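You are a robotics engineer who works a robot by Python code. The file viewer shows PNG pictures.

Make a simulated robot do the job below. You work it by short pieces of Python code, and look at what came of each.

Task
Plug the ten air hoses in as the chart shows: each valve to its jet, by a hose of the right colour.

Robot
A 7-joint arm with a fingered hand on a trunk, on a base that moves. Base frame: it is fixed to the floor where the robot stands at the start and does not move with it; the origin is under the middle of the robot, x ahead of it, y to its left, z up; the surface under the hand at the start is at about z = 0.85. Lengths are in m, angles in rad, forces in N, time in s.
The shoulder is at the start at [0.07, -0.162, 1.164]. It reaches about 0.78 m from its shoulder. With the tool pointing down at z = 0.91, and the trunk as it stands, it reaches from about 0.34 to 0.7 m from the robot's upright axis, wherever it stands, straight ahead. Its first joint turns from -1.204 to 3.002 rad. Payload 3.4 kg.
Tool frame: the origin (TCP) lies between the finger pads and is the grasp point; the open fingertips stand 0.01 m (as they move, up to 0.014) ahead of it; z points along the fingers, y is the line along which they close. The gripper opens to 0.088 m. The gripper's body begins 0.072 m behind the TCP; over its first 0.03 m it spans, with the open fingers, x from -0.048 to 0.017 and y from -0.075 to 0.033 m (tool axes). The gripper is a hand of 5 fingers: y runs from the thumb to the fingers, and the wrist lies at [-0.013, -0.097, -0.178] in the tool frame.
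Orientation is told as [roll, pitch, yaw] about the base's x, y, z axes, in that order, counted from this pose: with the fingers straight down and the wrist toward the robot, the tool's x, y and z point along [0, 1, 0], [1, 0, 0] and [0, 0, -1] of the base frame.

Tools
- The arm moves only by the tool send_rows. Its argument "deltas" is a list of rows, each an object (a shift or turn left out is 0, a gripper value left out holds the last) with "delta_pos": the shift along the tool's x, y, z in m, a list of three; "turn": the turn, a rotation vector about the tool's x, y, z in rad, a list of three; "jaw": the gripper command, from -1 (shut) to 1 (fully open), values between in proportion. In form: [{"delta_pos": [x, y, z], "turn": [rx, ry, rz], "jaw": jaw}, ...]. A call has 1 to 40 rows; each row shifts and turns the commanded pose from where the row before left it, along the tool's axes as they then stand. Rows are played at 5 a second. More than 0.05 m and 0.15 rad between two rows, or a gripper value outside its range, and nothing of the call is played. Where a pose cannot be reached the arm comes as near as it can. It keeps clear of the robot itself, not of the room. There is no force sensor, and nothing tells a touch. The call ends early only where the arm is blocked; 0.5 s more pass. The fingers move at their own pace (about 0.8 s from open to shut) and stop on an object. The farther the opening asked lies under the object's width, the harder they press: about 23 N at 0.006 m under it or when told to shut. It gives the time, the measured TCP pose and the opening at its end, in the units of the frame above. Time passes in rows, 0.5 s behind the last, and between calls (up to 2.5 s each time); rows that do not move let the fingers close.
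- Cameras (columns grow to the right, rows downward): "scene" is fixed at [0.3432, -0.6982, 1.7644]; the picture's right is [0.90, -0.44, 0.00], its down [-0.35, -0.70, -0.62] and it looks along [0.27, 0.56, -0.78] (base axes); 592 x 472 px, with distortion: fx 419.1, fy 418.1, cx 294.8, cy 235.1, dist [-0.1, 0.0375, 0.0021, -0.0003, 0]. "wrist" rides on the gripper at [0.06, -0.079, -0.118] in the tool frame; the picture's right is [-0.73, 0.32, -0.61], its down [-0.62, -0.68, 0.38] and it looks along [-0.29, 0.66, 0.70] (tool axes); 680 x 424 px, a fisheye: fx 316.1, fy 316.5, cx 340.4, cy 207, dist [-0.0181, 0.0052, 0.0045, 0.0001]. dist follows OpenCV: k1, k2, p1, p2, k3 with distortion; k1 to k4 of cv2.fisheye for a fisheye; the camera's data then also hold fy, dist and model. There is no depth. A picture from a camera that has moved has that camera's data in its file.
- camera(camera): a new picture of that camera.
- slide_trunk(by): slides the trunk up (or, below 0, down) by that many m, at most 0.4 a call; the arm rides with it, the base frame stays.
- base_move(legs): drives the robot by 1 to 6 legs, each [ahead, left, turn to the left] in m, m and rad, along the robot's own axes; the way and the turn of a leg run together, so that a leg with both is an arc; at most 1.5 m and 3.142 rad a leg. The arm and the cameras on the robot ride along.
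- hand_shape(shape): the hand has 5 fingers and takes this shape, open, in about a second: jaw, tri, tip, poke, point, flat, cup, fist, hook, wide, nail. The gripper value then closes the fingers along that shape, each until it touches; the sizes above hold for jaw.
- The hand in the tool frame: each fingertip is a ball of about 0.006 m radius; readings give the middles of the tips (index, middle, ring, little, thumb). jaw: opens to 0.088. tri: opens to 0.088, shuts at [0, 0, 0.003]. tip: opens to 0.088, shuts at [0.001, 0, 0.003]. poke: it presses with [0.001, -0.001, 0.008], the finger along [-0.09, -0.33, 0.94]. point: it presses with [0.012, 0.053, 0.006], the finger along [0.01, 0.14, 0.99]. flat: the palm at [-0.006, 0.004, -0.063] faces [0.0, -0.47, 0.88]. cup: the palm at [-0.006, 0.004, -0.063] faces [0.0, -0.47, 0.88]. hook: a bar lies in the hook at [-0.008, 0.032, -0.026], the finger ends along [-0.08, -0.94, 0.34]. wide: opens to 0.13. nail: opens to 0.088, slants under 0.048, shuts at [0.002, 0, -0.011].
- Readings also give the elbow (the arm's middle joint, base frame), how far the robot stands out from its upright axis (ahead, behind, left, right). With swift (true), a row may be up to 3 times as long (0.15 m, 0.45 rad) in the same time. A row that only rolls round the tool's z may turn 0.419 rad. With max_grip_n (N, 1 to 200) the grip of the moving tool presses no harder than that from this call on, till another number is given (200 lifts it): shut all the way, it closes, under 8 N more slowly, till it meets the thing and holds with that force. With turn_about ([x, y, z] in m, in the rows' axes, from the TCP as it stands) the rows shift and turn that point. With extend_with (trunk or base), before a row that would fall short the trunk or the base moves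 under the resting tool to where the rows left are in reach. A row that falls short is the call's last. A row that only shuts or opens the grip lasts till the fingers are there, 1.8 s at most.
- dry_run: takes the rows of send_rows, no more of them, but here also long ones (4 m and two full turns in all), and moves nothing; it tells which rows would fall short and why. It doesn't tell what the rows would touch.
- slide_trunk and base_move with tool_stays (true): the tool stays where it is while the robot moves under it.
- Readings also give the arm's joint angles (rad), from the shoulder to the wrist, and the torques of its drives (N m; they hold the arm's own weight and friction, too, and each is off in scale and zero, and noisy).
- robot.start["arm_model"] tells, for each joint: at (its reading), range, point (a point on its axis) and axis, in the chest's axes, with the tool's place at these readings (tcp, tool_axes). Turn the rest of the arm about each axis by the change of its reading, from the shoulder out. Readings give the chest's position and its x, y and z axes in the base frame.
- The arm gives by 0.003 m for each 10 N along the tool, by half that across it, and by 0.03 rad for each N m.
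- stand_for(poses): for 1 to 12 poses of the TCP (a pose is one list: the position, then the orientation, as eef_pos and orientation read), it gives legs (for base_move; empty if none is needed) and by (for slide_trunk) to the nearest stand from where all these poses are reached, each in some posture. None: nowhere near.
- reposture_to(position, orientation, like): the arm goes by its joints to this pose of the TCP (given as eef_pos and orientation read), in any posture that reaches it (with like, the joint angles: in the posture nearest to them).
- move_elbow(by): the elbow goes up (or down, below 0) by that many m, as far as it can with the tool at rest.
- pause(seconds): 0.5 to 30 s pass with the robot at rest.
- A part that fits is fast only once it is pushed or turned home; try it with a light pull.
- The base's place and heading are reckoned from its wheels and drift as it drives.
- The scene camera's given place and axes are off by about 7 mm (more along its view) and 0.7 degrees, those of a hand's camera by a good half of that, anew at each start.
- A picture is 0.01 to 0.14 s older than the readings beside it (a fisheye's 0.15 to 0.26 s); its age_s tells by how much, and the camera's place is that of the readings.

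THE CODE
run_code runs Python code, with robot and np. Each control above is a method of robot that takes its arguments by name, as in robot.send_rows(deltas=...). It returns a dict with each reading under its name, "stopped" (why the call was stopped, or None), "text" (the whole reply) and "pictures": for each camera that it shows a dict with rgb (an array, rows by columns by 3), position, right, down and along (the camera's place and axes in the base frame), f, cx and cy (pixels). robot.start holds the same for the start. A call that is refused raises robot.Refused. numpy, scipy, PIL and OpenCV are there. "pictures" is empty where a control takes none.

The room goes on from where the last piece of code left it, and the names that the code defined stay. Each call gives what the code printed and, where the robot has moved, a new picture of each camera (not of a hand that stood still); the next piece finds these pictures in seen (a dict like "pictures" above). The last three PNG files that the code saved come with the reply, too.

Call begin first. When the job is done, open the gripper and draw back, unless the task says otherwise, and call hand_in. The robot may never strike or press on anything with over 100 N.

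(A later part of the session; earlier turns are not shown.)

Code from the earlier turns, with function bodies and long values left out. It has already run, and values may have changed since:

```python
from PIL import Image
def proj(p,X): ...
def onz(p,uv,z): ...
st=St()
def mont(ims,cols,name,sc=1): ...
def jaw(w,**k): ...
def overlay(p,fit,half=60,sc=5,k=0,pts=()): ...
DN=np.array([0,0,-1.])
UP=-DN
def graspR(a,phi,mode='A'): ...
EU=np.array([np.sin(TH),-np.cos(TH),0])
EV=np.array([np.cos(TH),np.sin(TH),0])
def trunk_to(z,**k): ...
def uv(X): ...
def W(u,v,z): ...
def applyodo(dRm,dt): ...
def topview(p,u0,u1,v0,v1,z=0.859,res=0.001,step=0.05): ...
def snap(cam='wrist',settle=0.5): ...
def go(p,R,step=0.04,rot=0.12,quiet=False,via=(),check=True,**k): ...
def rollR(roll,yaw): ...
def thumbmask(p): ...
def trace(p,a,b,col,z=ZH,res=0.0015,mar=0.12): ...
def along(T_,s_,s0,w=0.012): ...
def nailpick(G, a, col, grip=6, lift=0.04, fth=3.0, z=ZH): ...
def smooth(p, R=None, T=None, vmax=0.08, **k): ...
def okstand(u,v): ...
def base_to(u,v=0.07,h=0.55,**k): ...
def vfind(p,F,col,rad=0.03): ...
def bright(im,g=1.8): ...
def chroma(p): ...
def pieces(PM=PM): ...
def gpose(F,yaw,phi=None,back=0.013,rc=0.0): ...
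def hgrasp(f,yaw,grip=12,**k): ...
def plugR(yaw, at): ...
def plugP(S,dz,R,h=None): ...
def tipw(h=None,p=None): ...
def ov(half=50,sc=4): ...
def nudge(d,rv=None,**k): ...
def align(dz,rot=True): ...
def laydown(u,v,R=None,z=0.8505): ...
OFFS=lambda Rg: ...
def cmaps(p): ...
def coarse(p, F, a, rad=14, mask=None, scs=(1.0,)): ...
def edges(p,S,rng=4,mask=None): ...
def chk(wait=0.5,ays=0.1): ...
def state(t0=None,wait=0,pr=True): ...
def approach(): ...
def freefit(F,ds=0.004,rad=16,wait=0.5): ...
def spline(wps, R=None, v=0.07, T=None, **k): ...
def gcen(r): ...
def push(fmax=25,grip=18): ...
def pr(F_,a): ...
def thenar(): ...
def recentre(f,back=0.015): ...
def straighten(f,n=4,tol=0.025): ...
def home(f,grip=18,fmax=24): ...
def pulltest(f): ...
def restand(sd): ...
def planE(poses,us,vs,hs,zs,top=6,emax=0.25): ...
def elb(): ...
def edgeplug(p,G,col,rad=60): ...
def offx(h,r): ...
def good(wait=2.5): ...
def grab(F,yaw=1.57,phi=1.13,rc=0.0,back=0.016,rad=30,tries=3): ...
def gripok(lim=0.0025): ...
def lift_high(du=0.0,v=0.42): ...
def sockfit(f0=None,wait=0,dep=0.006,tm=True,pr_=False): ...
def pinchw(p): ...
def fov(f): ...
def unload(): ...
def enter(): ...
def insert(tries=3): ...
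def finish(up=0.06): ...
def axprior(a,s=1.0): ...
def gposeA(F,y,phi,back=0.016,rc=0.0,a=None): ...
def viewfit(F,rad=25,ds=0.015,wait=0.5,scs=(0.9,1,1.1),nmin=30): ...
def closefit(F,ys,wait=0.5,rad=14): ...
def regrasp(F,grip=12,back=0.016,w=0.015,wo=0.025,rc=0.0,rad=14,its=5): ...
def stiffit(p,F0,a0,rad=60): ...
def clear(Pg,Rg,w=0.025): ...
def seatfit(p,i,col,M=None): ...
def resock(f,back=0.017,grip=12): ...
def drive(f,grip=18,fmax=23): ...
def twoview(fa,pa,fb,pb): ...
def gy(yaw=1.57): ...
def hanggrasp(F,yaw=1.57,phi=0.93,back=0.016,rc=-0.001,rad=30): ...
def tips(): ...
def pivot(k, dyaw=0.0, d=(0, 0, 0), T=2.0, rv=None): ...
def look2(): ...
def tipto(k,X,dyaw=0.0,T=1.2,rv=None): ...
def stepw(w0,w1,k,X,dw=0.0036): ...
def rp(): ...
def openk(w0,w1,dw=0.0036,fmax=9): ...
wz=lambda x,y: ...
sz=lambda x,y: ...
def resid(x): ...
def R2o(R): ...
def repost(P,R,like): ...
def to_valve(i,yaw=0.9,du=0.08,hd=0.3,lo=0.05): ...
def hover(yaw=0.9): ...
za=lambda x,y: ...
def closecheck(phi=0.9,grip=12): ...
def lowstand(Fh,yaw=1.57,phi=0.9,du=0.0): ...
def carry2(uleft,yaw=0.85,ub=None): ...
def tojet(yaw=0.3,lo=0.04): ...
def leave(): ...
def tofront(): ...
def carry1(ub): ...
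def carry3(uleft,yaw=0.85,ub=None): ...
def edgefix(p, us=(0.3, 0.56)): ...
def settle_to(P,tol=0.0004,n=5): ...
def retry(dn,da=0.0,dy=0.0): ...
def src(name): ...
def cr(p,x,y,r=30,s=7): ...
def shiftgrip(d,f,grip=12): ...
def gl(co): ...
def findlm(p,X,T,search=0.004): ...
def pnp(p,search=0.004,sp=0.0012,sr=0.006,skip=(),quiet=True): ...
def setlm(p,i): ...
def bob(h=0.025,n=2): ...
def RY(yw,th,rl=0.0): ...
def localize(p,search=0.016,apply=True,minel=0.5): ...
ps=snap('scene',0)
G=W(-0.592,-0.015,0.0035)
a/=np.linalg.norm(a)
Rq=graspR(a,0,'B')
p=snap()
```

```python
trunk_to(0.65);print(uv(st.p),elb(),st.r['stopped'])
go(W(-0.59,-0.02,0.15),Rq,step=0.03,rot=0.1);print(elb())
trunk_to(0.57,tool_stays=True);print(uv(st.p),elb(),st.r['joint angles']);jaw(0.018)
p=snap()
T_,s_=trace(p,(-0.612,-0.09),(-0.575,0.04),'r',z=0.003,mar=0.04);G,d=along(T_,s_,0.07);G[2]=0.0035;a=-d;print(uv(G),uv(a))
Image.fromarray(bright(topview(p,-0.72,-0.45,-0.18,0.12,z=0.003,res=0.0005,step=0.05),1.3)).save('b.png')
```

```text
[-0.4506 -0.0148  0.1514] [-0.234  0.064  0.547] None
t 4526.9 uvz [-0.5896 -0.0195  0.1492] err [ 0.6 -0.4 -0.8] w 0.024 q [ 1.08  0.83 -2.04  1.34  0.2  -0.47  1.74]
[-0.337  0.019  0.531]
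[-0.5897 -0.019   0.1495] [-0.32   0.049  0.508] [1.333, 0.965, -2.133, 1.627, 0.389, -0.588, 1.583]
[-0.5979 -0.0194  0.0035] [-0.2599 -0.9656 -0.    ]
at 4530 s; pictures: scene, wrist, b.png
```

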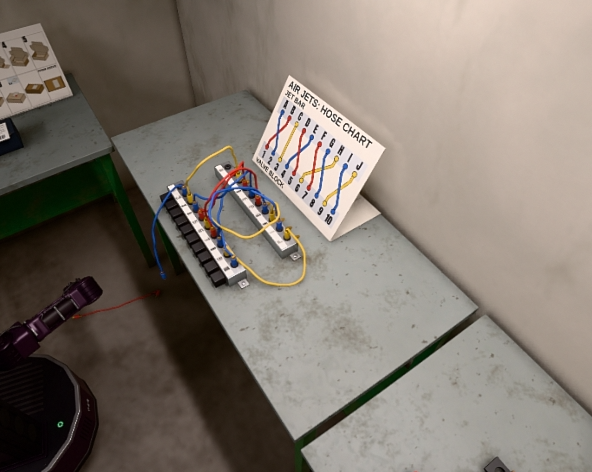

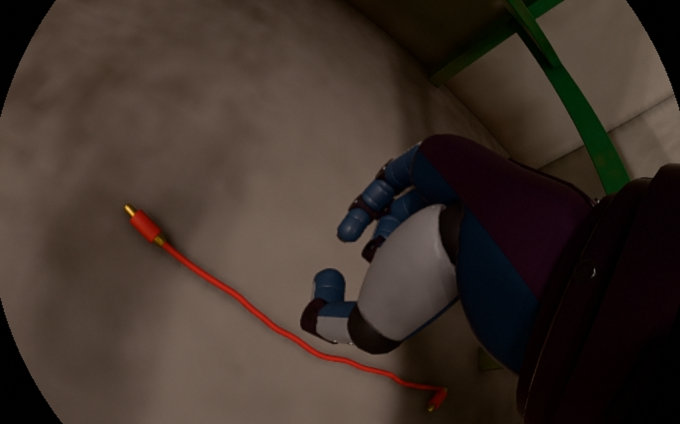

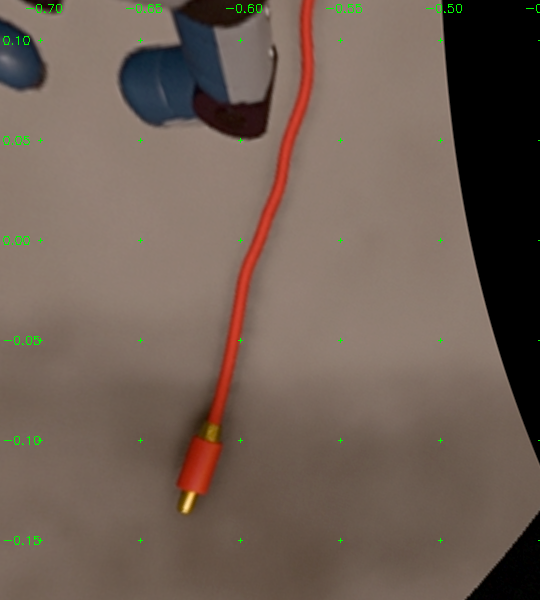

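```python
G,d=along(T_,s_,0.064);G[2]=0.0035;a=-d
nailpick(G,a,'r',grip=7,lift=0.06,z=0.0035);print(elb())
smooth(W(-0.46,-0.0,0.16),T=3);p=snap(settle=0.6);print(elb(),st.r['joint angles'])
```

```text
hose [-0.5993 -0.0253  0.0035] [-0.2075 -0.9782  0.    ] 0.0072 48
dy 1.8 32
touch [(-1.0, 0.4), (-1.8, 0.5), (-2.6, 1.7), (-3.4, 3.4)] z -0.004
w 0.0021 0.0016 [ 0.0031  0.0063 -0.0099  0.0022 -0.0085 -0.0111]
[-0.343  0.01   0.438]
[-0.203  0.085  0.523] [1.159, 1.367, -2.033, 1.981, 0.106, -0.597, 1.573]
at 4550 s; pictures: scene, wrist, a.png
```

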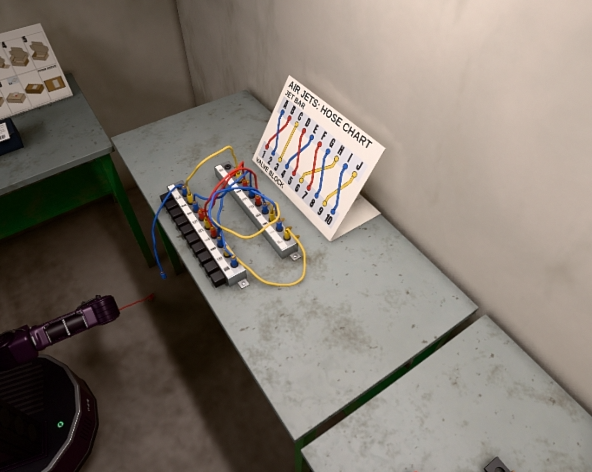

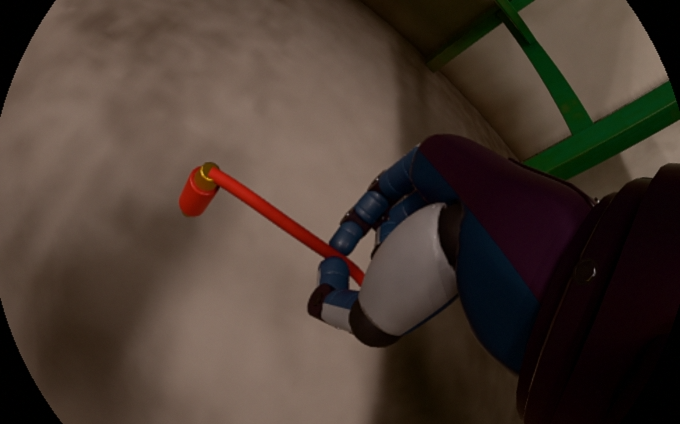

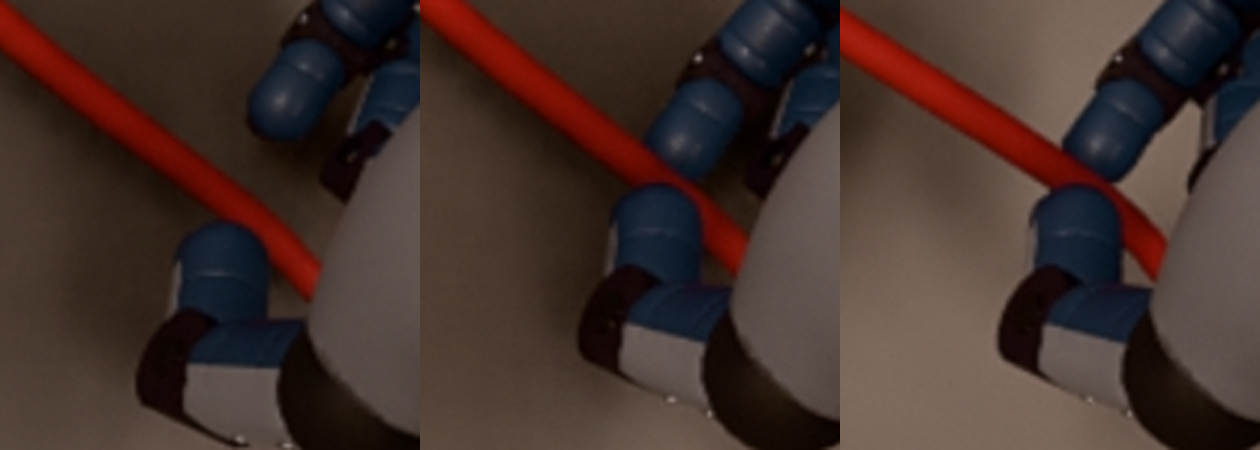

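```python
trunk_to(0.9);trunk_to(1.2);trunk_to(1.44);print(uv(st.p),elb());p1=snap()
spline([W(-0.45,0.03,1.15),W(-0.43,0.10,1.27)],rollR(0,1.57),v=0.07);print(st.r['joint angles'],elb())
base_to(-0.2,-0.33,0.9,tool_stays=True);p=snap(settle=0.6);print(st.r['joint angles'],elb(),uv(st.p))
mont([p1['rgb'],p['rgb']],2,'a.png')
```

```text
[-0.4592  0.0007  1.0277] [-0.201  0.081  1.392]
[1.562, 1.82, -1.517, 1.965, 1.632, -0.963, -0.07] [-0.076  0.066  1.436]
base u,v,h [-0.2   -0.332  0.882] stop None
[1.503, 1.04, -1.513, 2.072, 1.377, -0.96, 0.274] [-0.065  0.138  1.446] [-0.4212  0.1031  1.2697]
at 4576 s; pictures: scene, wrist, a.png
```

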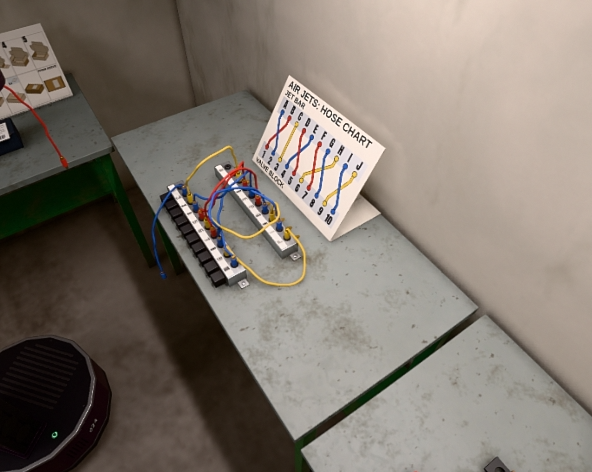

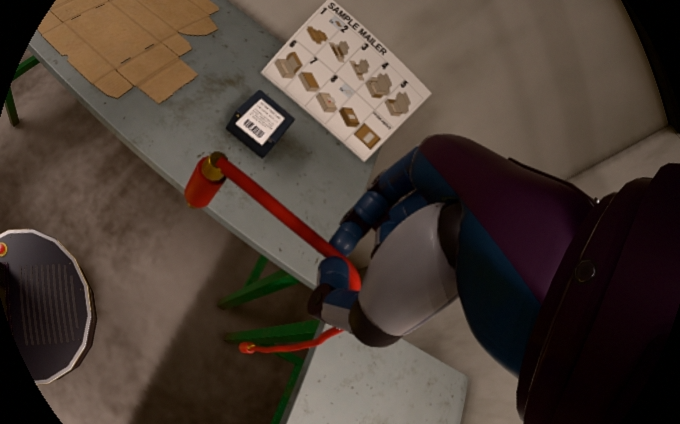

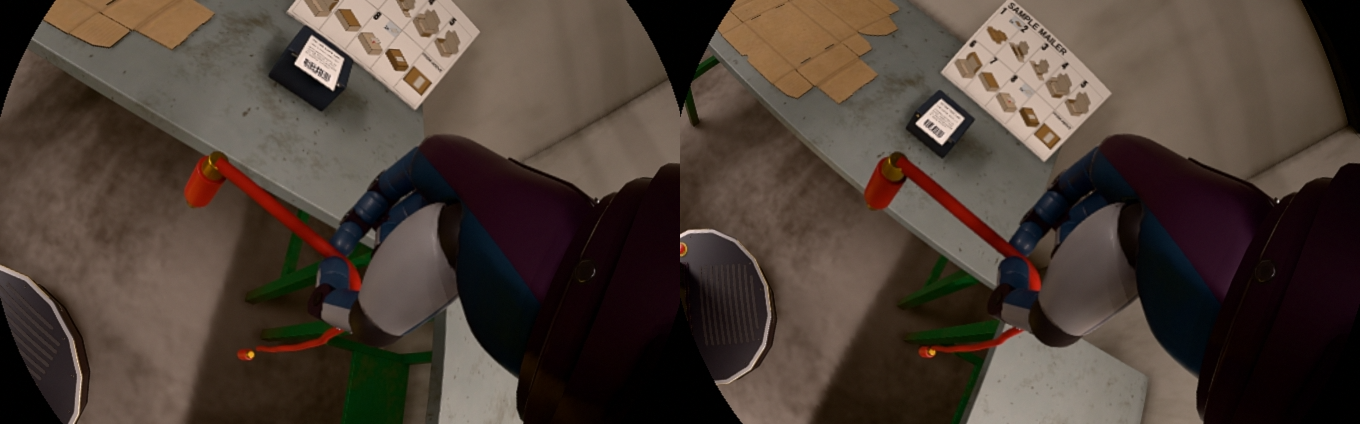

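```python
base_to(-0.30,0.0,0.68);print(uv(st.p),st.r['joint angles'])
trunk_to(1.40,tool_stays=True)
smooth(W(-0.42,0.62,1.24),rollR(0,1.57),T=3.6);p=snap(settle=1.5);print(st.r['joint angles'],elb());localize(p,search=0.02,minel=0.3);edgefix(p,(-0.55,-0.42))
spline([W(-0.42,0.61,1.15),W(-0.42,0.56,1.06)],T=4);p=snap(settle=0.5)
ps=snap('scene',0);mont([bright(cr(ps,190,125,80,5),1.3)],1,'a.png')
```

```text
base u,v,h [-0.297  0.001  0.684] stop None
[-0.4277  0.467   1.2691] [1.501, 1.04, -1.513, 2.072, 1.379, -0.96, 0.272]
[1.484, 0.817, -1.34, 1.206, 1.852, -1.197, -0.705] [-0.137  0.448  1.388]
localize: none
edge at 0.3518
at 4596 s; pictures: scene, wrist, a.png
```

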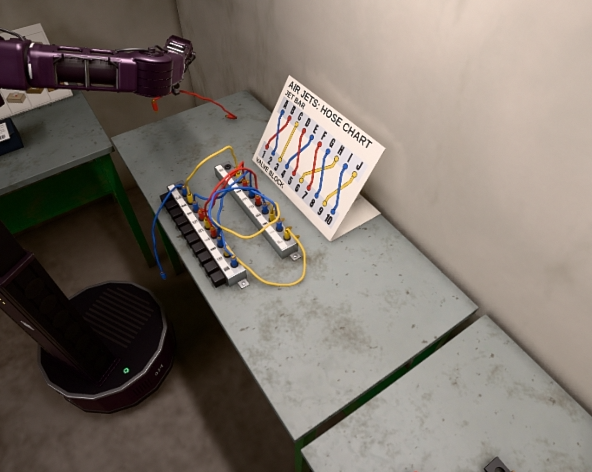

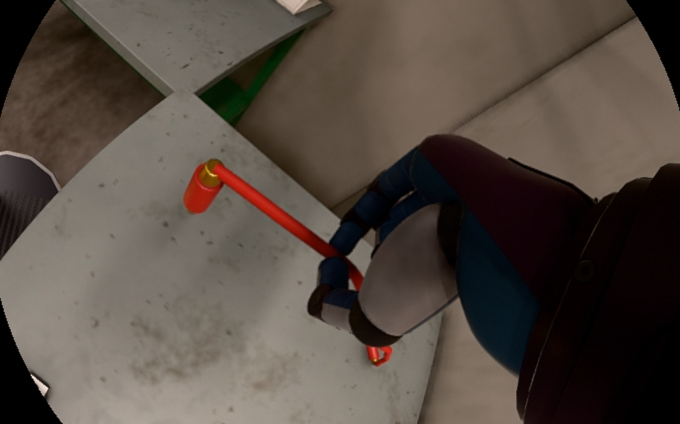

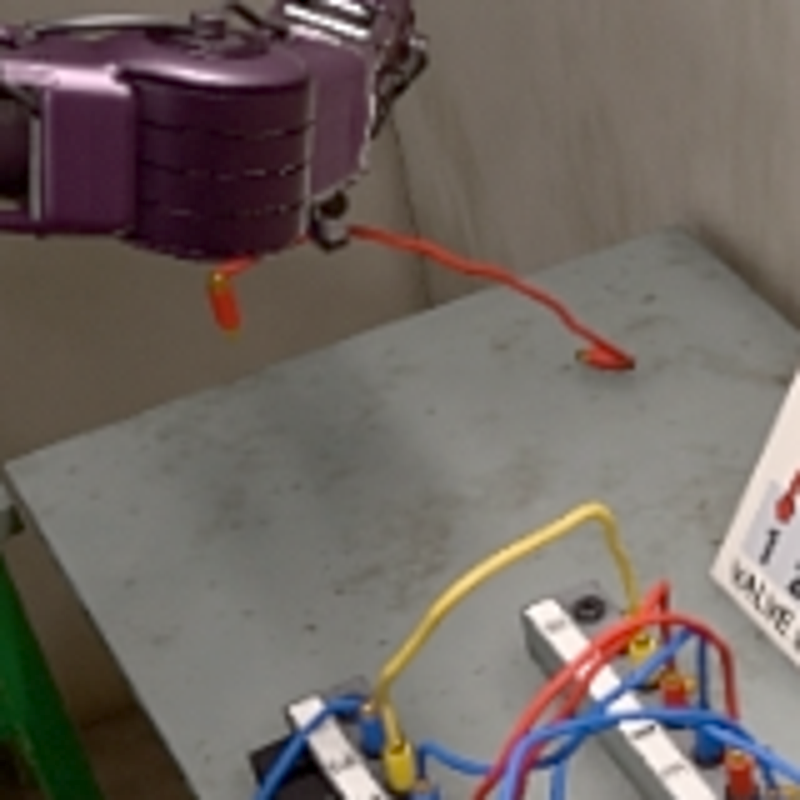

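```python
applyodo(np.eye(3),EV*0.002)
spline([W(-0.42,0.47,0.97),W(-0.42,0.40,0.915)],T=4);smooth(W(-0.42,0.396,0.865),T=2);smooth(W(-0.42,0.385,0.8505),T=1.8)
p=snap(settle=1.0);Fh=edgeplug(p,(-0.41,0.386),'r');edgefix(p,(-0.52,-0.45))
ps=snap('scene',0);mont([bright(overlay(p,dict(F=Fh,a=DN),100,4),1.4),bright(cr(ps,180,145,80,5),1.3)],2,'a.png')
```

```text
edge plug [-0.424   0.3189  0.803 ] 0.58
edge at 0.3522
at 4607 s; pictures: scene, wrist, a.png
```

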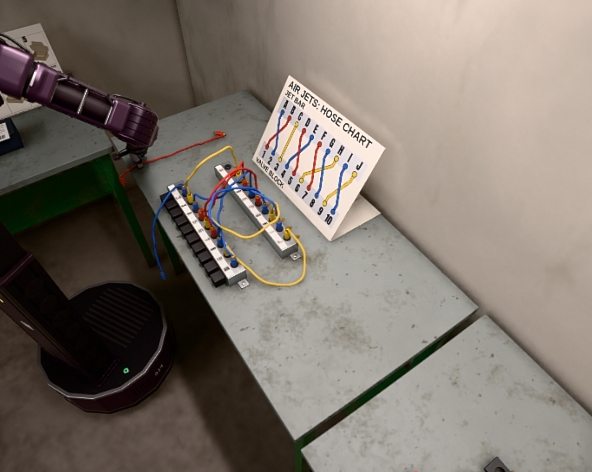

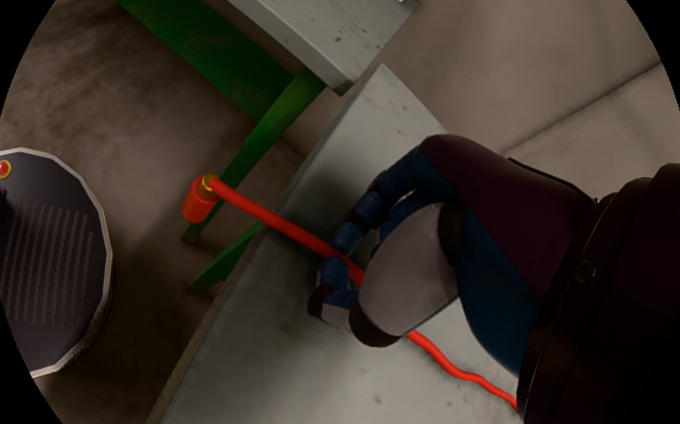

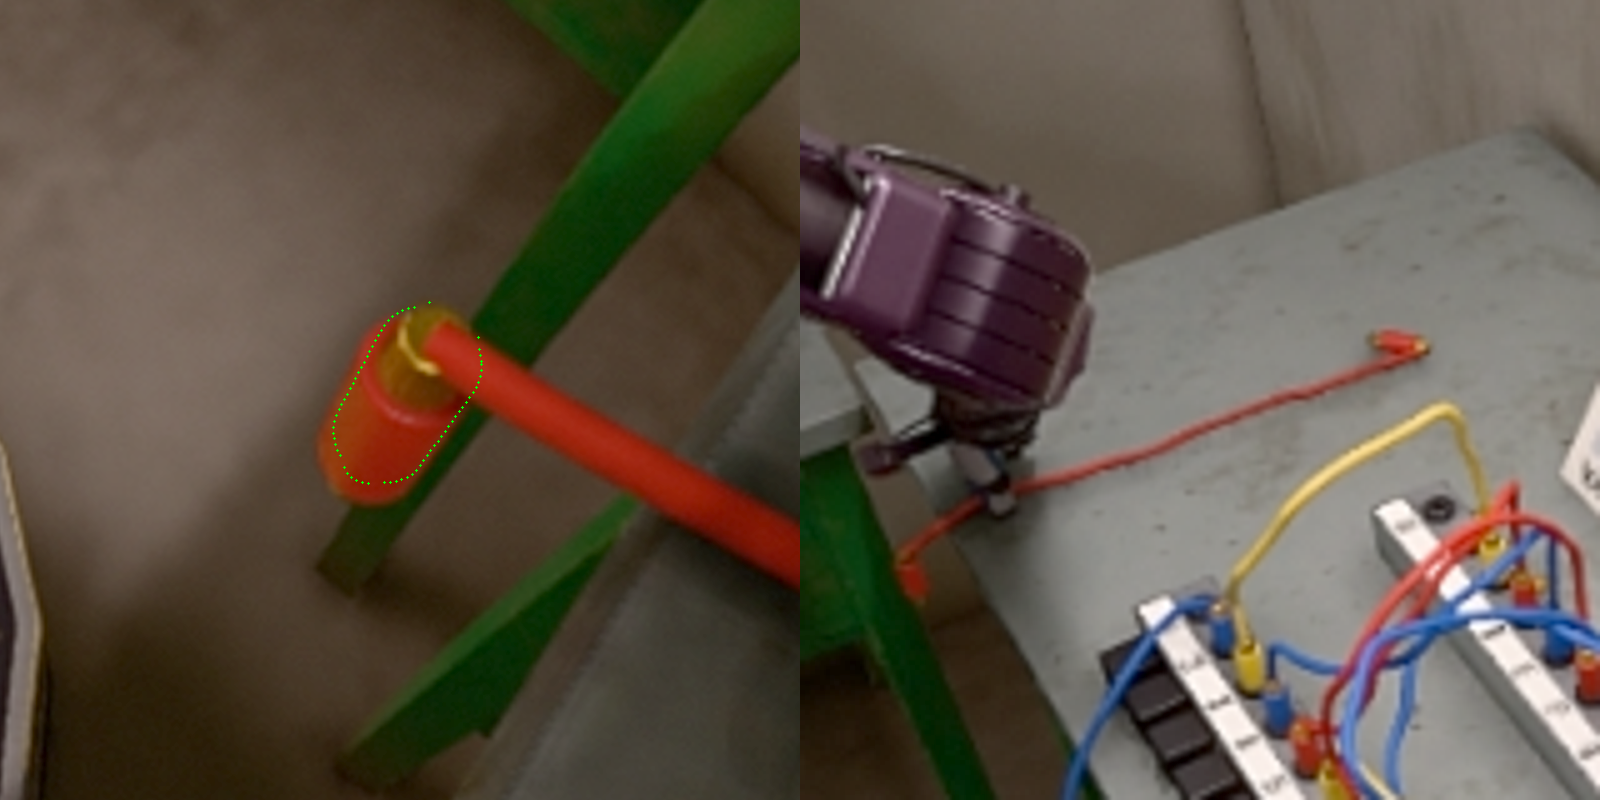

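```python
applyodo(np.eye(3),EV*0.002)
smooth(st.p-EV*0.003,T=1.0);p0=snap(settle=1.0);jaw(0.014);p=snap(settle=1.0);F0=edgeplug(p0,(-0.42,0.386),'r');F1=edgeplug(p,(-0.42,0.386),'r')
assert abs((F1-F0)@EV)<0.006
jaw(0.022);smooth(st.p+UP*0.05,T=1.6);p=snap(settle=1.0);Fh=edgeplug(p,(-0.42,0.386),'r')
mont([bright(overlay(p,dict(F=Fh,a=DN),100,4),1.4)],1,'a.png')
```

```text
edge plug [-0.4215  0.3174  0.803 ] 0.61
edge plug [-0.4233  0.3175  0.803 ] 0.59
edge plug [-0.4228  0.3167  0.803 ] 0.48
at 4616 s; pictures: scene, wrist, a.png
```

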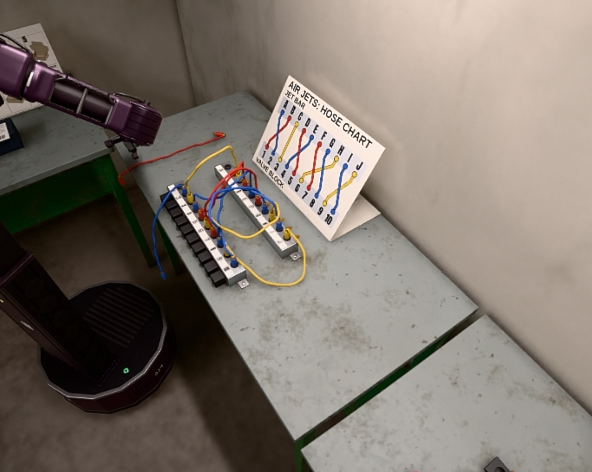

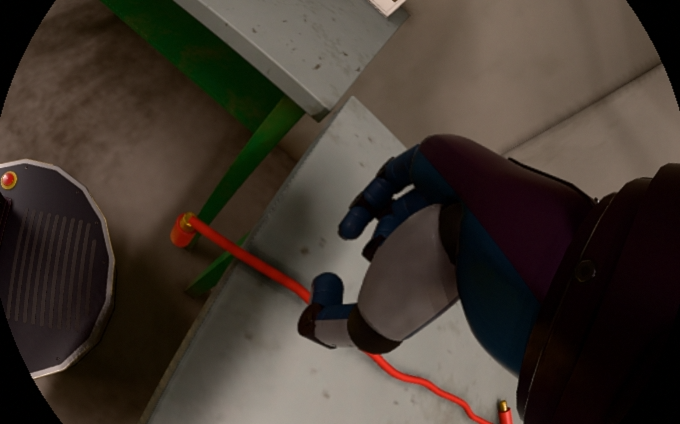

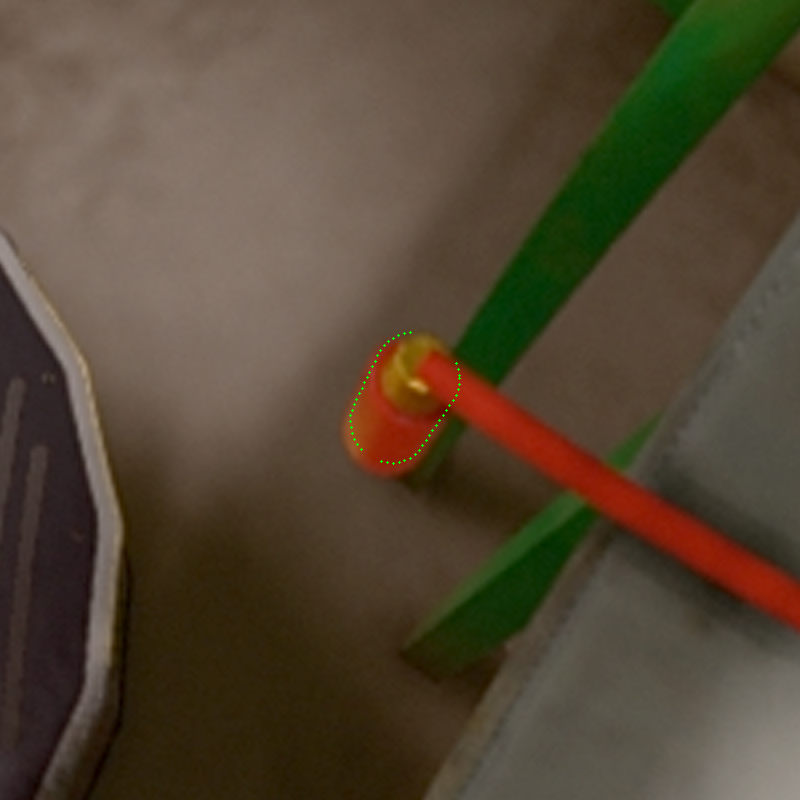

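```python
st.ax=DN.copy();st.axs=0.01;st.tol=0.0005;st.col='r'
st.r=robot.hand_shape(shape='tri');jaw(0.03)
restand([-0.32,-0.09,0.4,1.33]);print(st.r['joint angles'])
Fh=Fh+UP*0.006+EU*0.004
Pg,Rg=gpose(Fh,1.57,1.1);go(Pg+UP*0.11-EV*0.02,Rg,step=0.03,rot=0.1)
print(grab(Fh,1.57,1.1,rc=0.0011,tries=1));print(st.r['fingertips'])
```

```text
base u,v,h [-0.321 -0.086  0.396] stop None
[1.072, 0.543, -1.67, 1.393, 1.571, -0.583, -0.621]
t 4625.2 uvz [-0.418   0.2949  0.9358] err [-0.5 -1.   1. ] w 0.0302 q [ 0.79  0.67 -1.57  2.09  0.2  -0.91  0.23]
view [-0.4165  0.3202  0.8083] axis [ 0.01 -0.   -1.  ] n 83 0.24 bias 0.23 sc 0.94
view [-0.4165  0.3193  0.8082] axis [ 0.  0. -1.] n 75 0.11 bias 0.32 sc 0.82
tri [-0.4164  0.3194  0.8086] [ 0.  0. -1.] clear 1
view [-0.4169  0.3187  0.8087] axis [ 0.01  0.01 -1.  ] n 57 0.14 bias 0.36 sc 0.69
narrow err across -2.4 along 1.3 phi 63 axis [ 0.    0.01 -1.  ] 58 0.14 0.32 0.61
   free y 0.5 74
narrow err across -0.9 along 0.5 phi 63 axis [ 0.01  0.03 -1.  ] 69 0.27 0.37 0.77
   free y 0.6 77
narrow err across -0.0 along 0.5 phi 63 axis [ 0.02  0.02 -1.  ] 63 0.28 0.34 0.74
inhand tip [ 7.7 -2.9 30.7] ay -0.122 phi 71.7 back 16.9 off [-1.6 -0.1  0.5] n 63 rms 0.35 w 0.0071
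inhand tip [ 7.8 -3.  30.6] ay -0.126 phi 71.5 back 16.9 off [-1.6 -0.1  0.5] n 63 rms 0.33 w 0.0071
POOR off -1.7 -1.7 dy -1.5 w 0.0071
False
[[0.0074, 0.0091, 0.004], [-0.0071, 0.0106, 0.0026], [-0.0214, -0.0049, -0.0538], [-0.0311, -0.006, -0.0575], [0.0003, -0.0104, 0.0019]]
at 4652 s; pictures: scene, wrist, b.png, a.png
```

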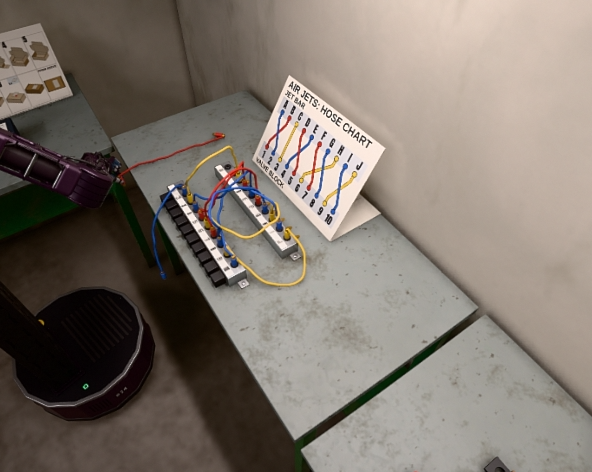

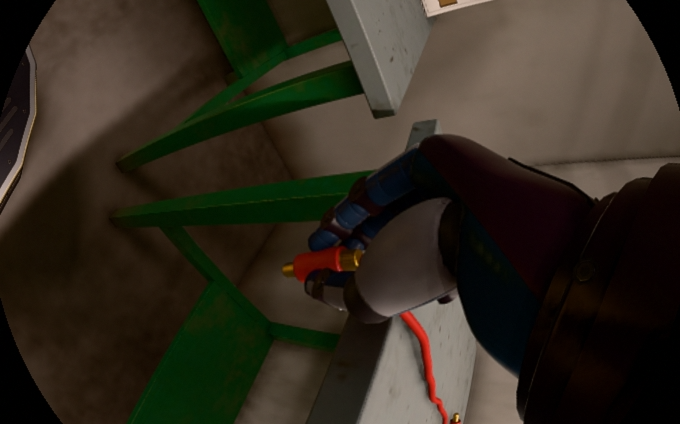

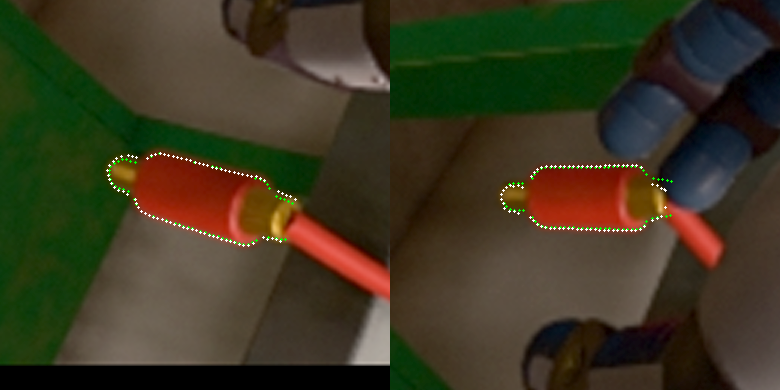

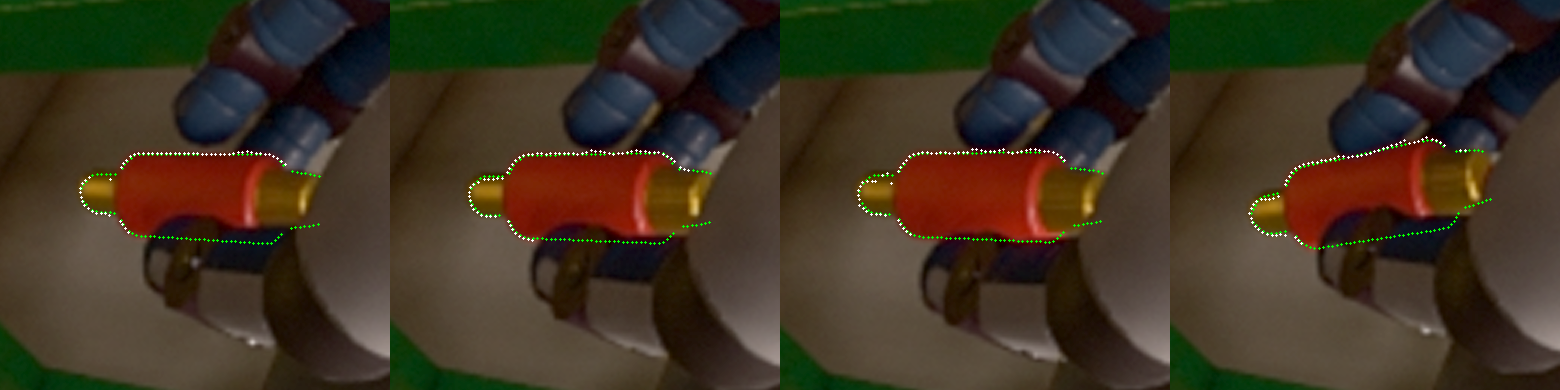

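```python
F=st.h['F'];jaw(0.025);regrasp(F,rc=0.0005,back=0.0165,its=7);print(good(),st.r['fingertips'],uv(st.p))
```

```text
narrow err across -1.6 along 0.8 phi 63 axis [ 0.08  0.1  -0.99] 70 0.33 0.42 0.72
   free y 3.5 98
narrow err across 3.9 along 2.3 phi 63 axis [ 0.01  0.   -1.  ] 83 0.33 0.4 1.03
   free y -0.4 102
narrow err across 0.6 along -1.5 phi 63 axis [ 0.05  0.08 -1.  ] 65 0.34 0.42 0.74
inhand tip [ 9.3  0.1 28.8] ay -0.059 phi 73.2 back 16.4 off [ 1.  -0.  -0.3] n 67 rms 0.24 w 0.0125
inhand tip [ 8.9  0.4 29.5] ay -0.066 phi 73.3 back 16.0 off [ 0.2 -0.  -0.1] n 63 rms 0.24 w 0.0125
POOR off 1.1 0.2 dy 2.9 w 0.0125
(np.False_, np.float64(0.00017158524089823645), np.float64(0.0029)) [[0.0071, 0.013, 0.0032], [-0.0074, 0.0101, 0.0035], [-0.0206, -0.0042, -0.0553], [-0.0315, -0.0047, -0.0595], [0.0013, -0.0089, 0.0018]] [-0.419   0.3169  0.8237]
at 4670 s; pictures: scene, wrist, a.png
```

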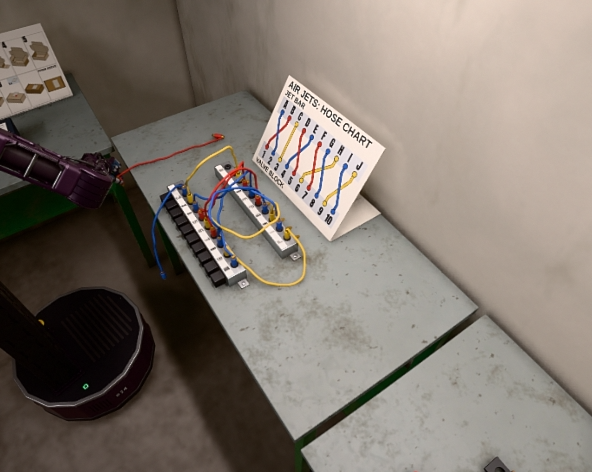

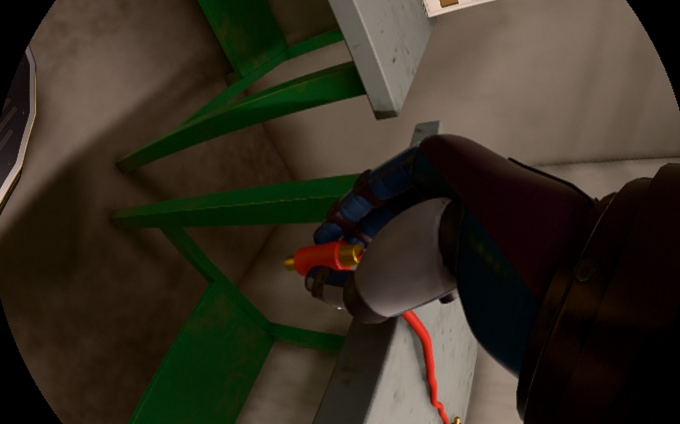

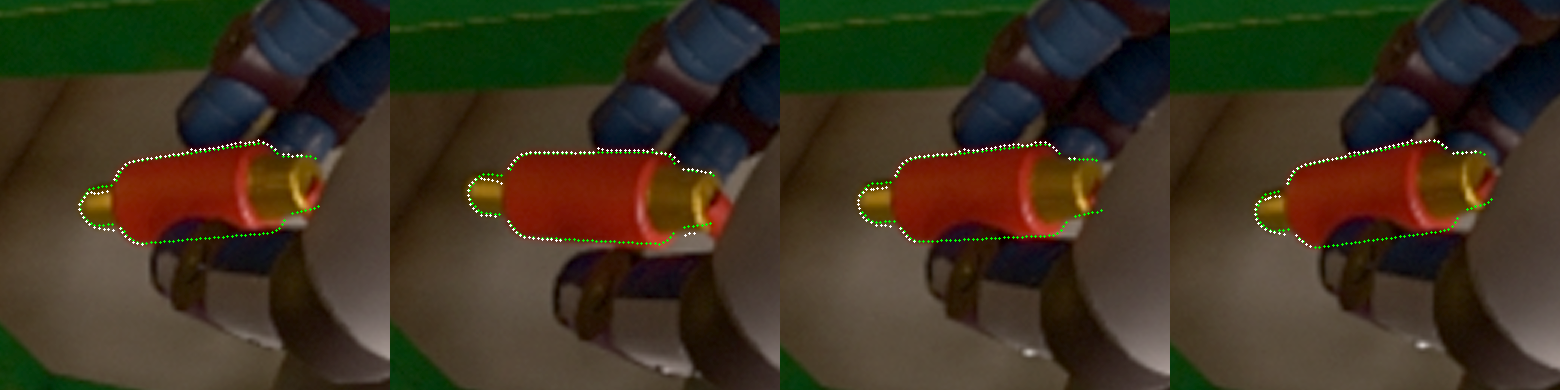

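```python
for k in range(2): good(3);print(np.array(st.r['fingertips'])[[0,1,4]].tolist())
```

```text
inhand tip [ 8.  -0.2 29.3] ay -0.096 phi 77.2 back 16.0 off [ 1.2 -0.  -0.3] n 65 rms 0.17 w 0.0107
POOR off 0.2 1.2 dy 4.0 w 0.0107
[[0.0071, 0.013, 0.0032], [-0.0081, 0.009, 0.0027], [0.0015, -0.0078, 0.0012]]
inhand tip [ 7.1  0.1 30. ] ay -0.079 phi 78.5 back 16.1 off [ 0.9 -0.  -0.2] n 64 rms 0.24 w 0.0112
POOR off 1.2 0.9 dy 2.3 w 0.0112
[[0.0071, 0.013, 0.0032], [-0.0064, 0.0107, 0.003], [0.0009, -0.0092, 0.0018]]
at 4676 s; pictures: scene, wrist
```

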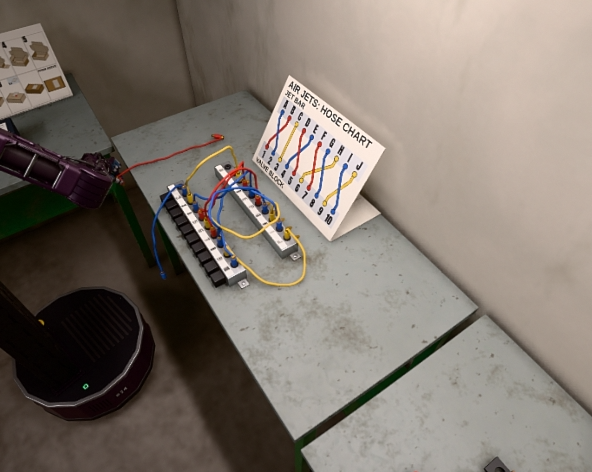

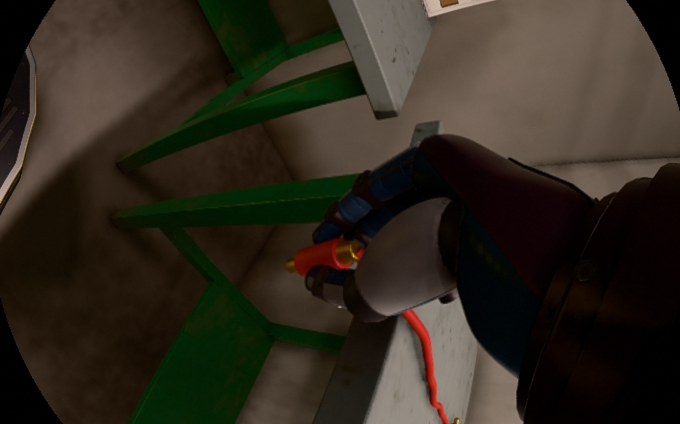

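```python
F=st.h['F'];jaw(0.025);smooth(st.p+EV*0.001,T=1.0);regrasp(F,rc=0.001,back=0.0165,its=7);print(good(),st.r['fingertips'],uv(st.p))
```

```text
narrow err across -1.1 along 4.3 phi 63 axis [ 0.01  0.   -1.  ] 22 0.73 0.31 0.09
Traceback (most recent call last):
  File "code453", line 1, in <module>
    F=st.h['F'];jaw(0.025);smooth(st.p+EV*0.001,T=1.0);regrasp(F,rc=0.001,back=0.0165,its=7);print(good(),st.r['fingertips'],uv(st.p))
                                                       ~~~~~~~^^^^^^^^^^^^^^^^^^^^^^^^^^^^^^
RuntimeError: far off
at 4682 s; pictures: scene, wrist, a.png
```

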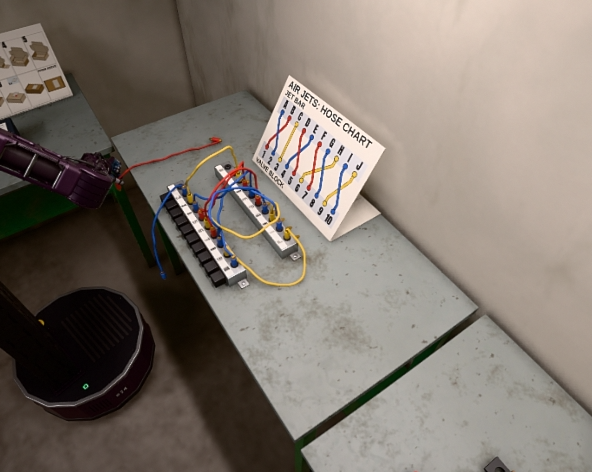

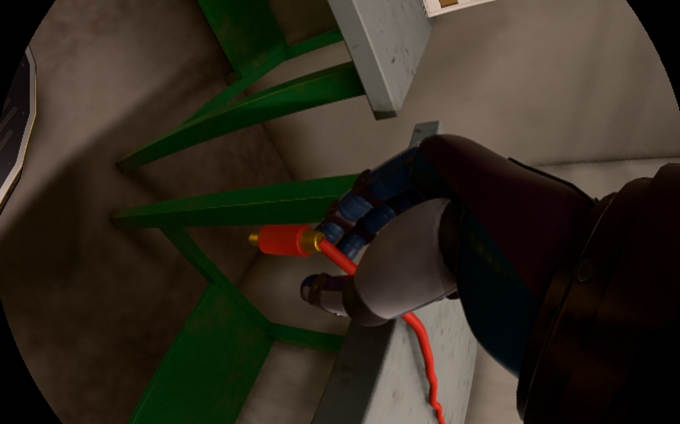

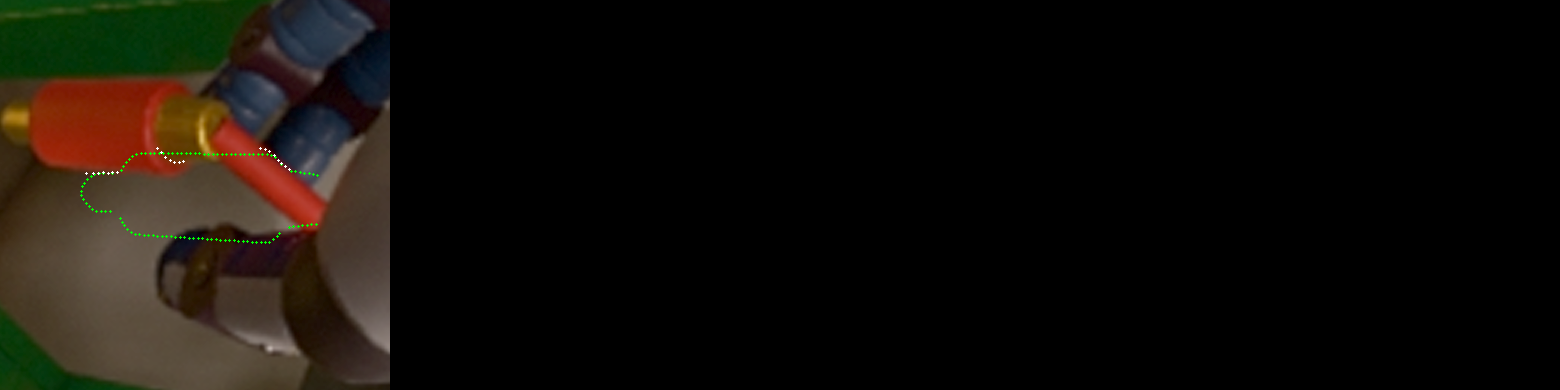

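```python
p=snap(settle=0);M=thumbmask(p);Fa=onz(p,[(262,239)],0.797)[0];print(uv(Fa))
f1=viewfit(Fa,12,wait=0,scs=(0.9,1,1.1));f2=viewfit(f1['F'],6,wait=0.6);print(proj(f1['p'],f1['F']),proj(f2['p'],f2['F']))
mont([bright(overlay(f['p'],f,65,4),1.4) for f in (f1,f2)],2,'a.png')
```

```text
[-0.4146  0.2946  0.797 ]
view [-0.4216  0.3025  0.7903] axis [-0.02 -0.01 -1.  ] n 96 0.19 bias 0.41 sc 1.08
view [-0.4217  0.3025  0.7903] axis [-0.02 -0.01 -1.  ] n 99 0.19 bias 0.41 sc 1.08
[[266.9146 239.2774]] [[266.8898 239.3237]]
at 4682 s; pictures: scene, wrist, a.png
```

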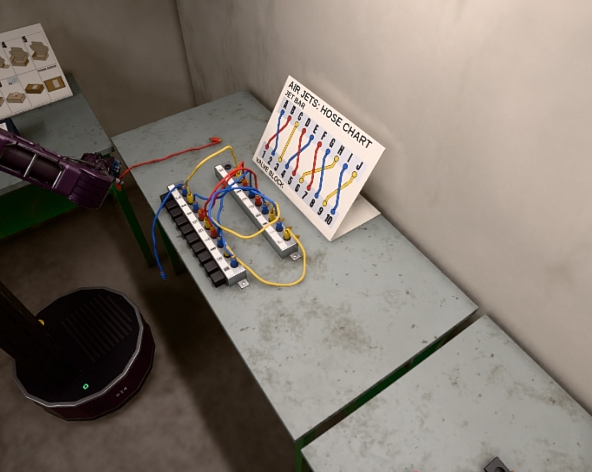

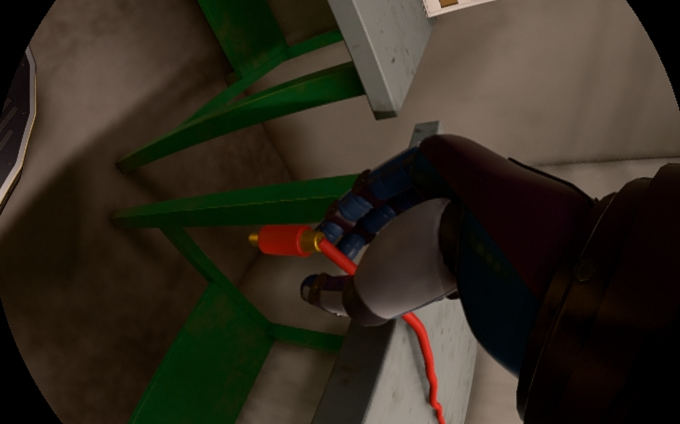

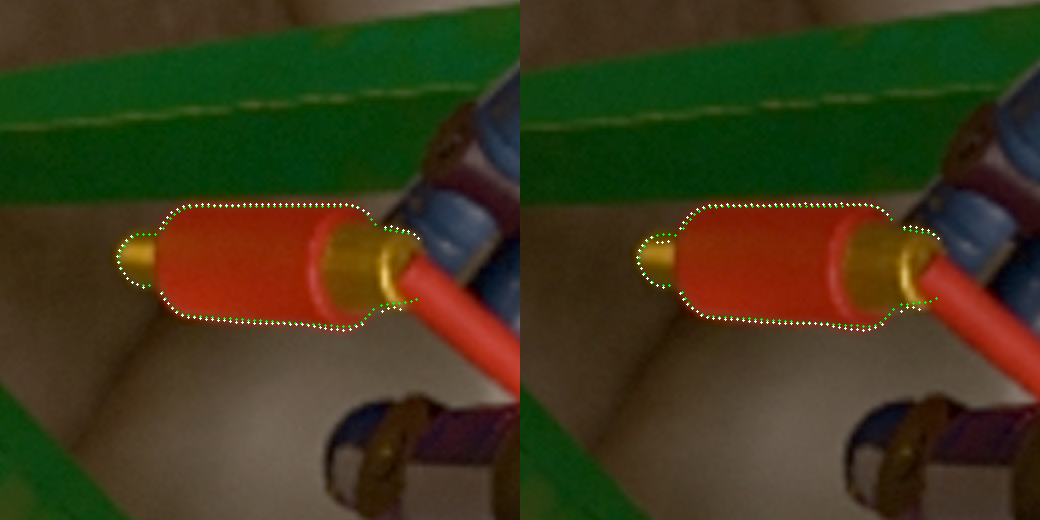

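```python
Pg=gposeA(f2['F'],gy(1.57),1.1,0.0165,0.001)[0];print(uv(Pg-st.p))
jaw(0.022);smooth(Pg-(f2['p']['fp']-st.p)*0.7,T=1.2);jaw(0.015)
r_=closecheck(1.12);print(uv(st.p))
```

```text
[-0.0027 -0.0175 -0.0141]
inhand tip [ 6.4  1.6 32.2] ay -0.033 phi 71.2 back 18.3 off [-3.9 -0.   1.3] n 56 rms 0.28 w 0.0167
inhand tip [ 3.7  0.7 32.6] ay -0.047 phi 75.8 back 18.2 off [-4.1 -0.   1. ] n 50 rms 0.33 w 0.0118
inhand tip [ 3.6  0.6 32.9] ay -0.049 phi 76.0 back 18.4 off [-4.3 -0.   1.1] n 50 rms 0.45 w 0.0115
POOR off -4.3 -4.4 dy -4.5 w 0.0115
[[0.007, 0.0083, 0.0021], [-0.0085, 0.0128, 0.0027], [0.0016, -0.0083, 0.0017]]
[-0.4221  0.3031  0.8089]
at 4690 s; pictures: scene, wrist, a.png
```

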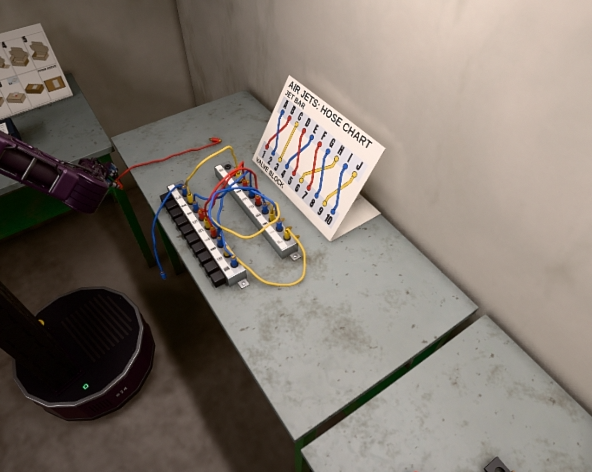

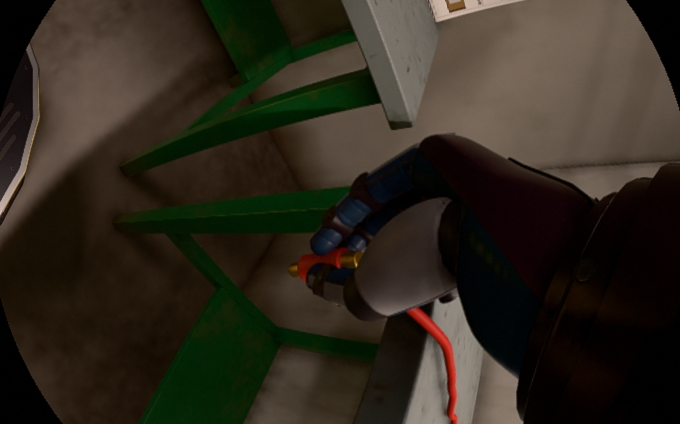

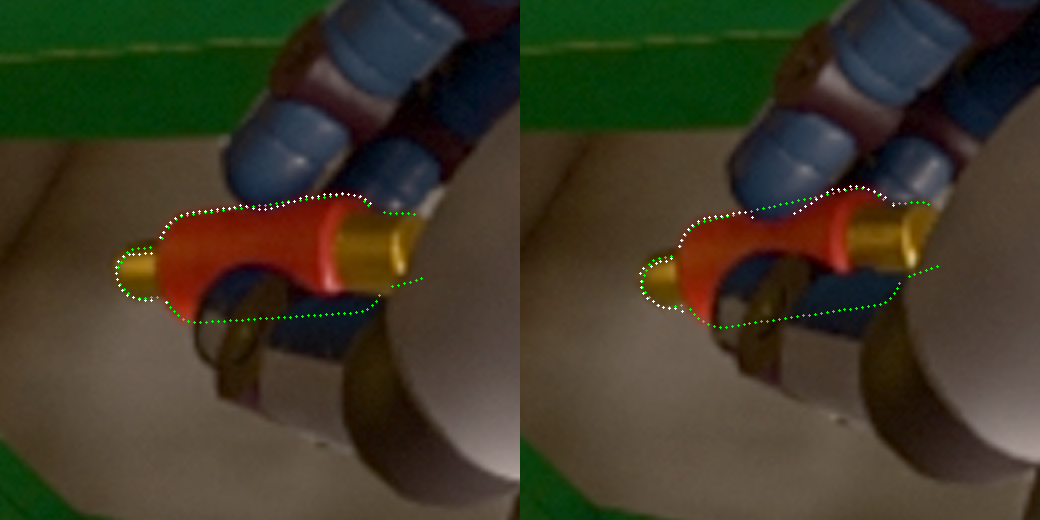

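```python
smooth(st.p+EV*0.014+UP*0.014,T=1.6);h=chk(0.5);F=h['F']-EV*0.005;print(uv(h['F']))
jaw(0.016);st.r=robot.pause(seconds=0.5)
regrasp(F,rc=0.001,back=0.0165,its=6);print(good(),st.r['fingertips'],uv(st.p))
```

```text
inhand tip [ 2.8  0.3 32.9] ay -0.052 phi 76.7 back 18.7 off [-4.4 -0.   1. ] n 61 rms 0.42 w 0.0108
[-0.422   0.3236  0.8038]
narrow err across -4.8 along -5.0 phi 63 axis [ 0.01  0.01 -1.  ] 24 2.91 0.31 0.25
Traceback (most recent call last):
  File "code456", line 3, in <module>
    regrasp(F,rc=0.001,back=0.0165,its=6);print(good(),st.r['fingertips'],uv(st.p))
    ~~~~~~~^^^^^^^^^^^^^^^^^^^^^^^^^^^^^^
RuntimeError: far off
at 4695 s; pictures: scene, wrist, a.png
```

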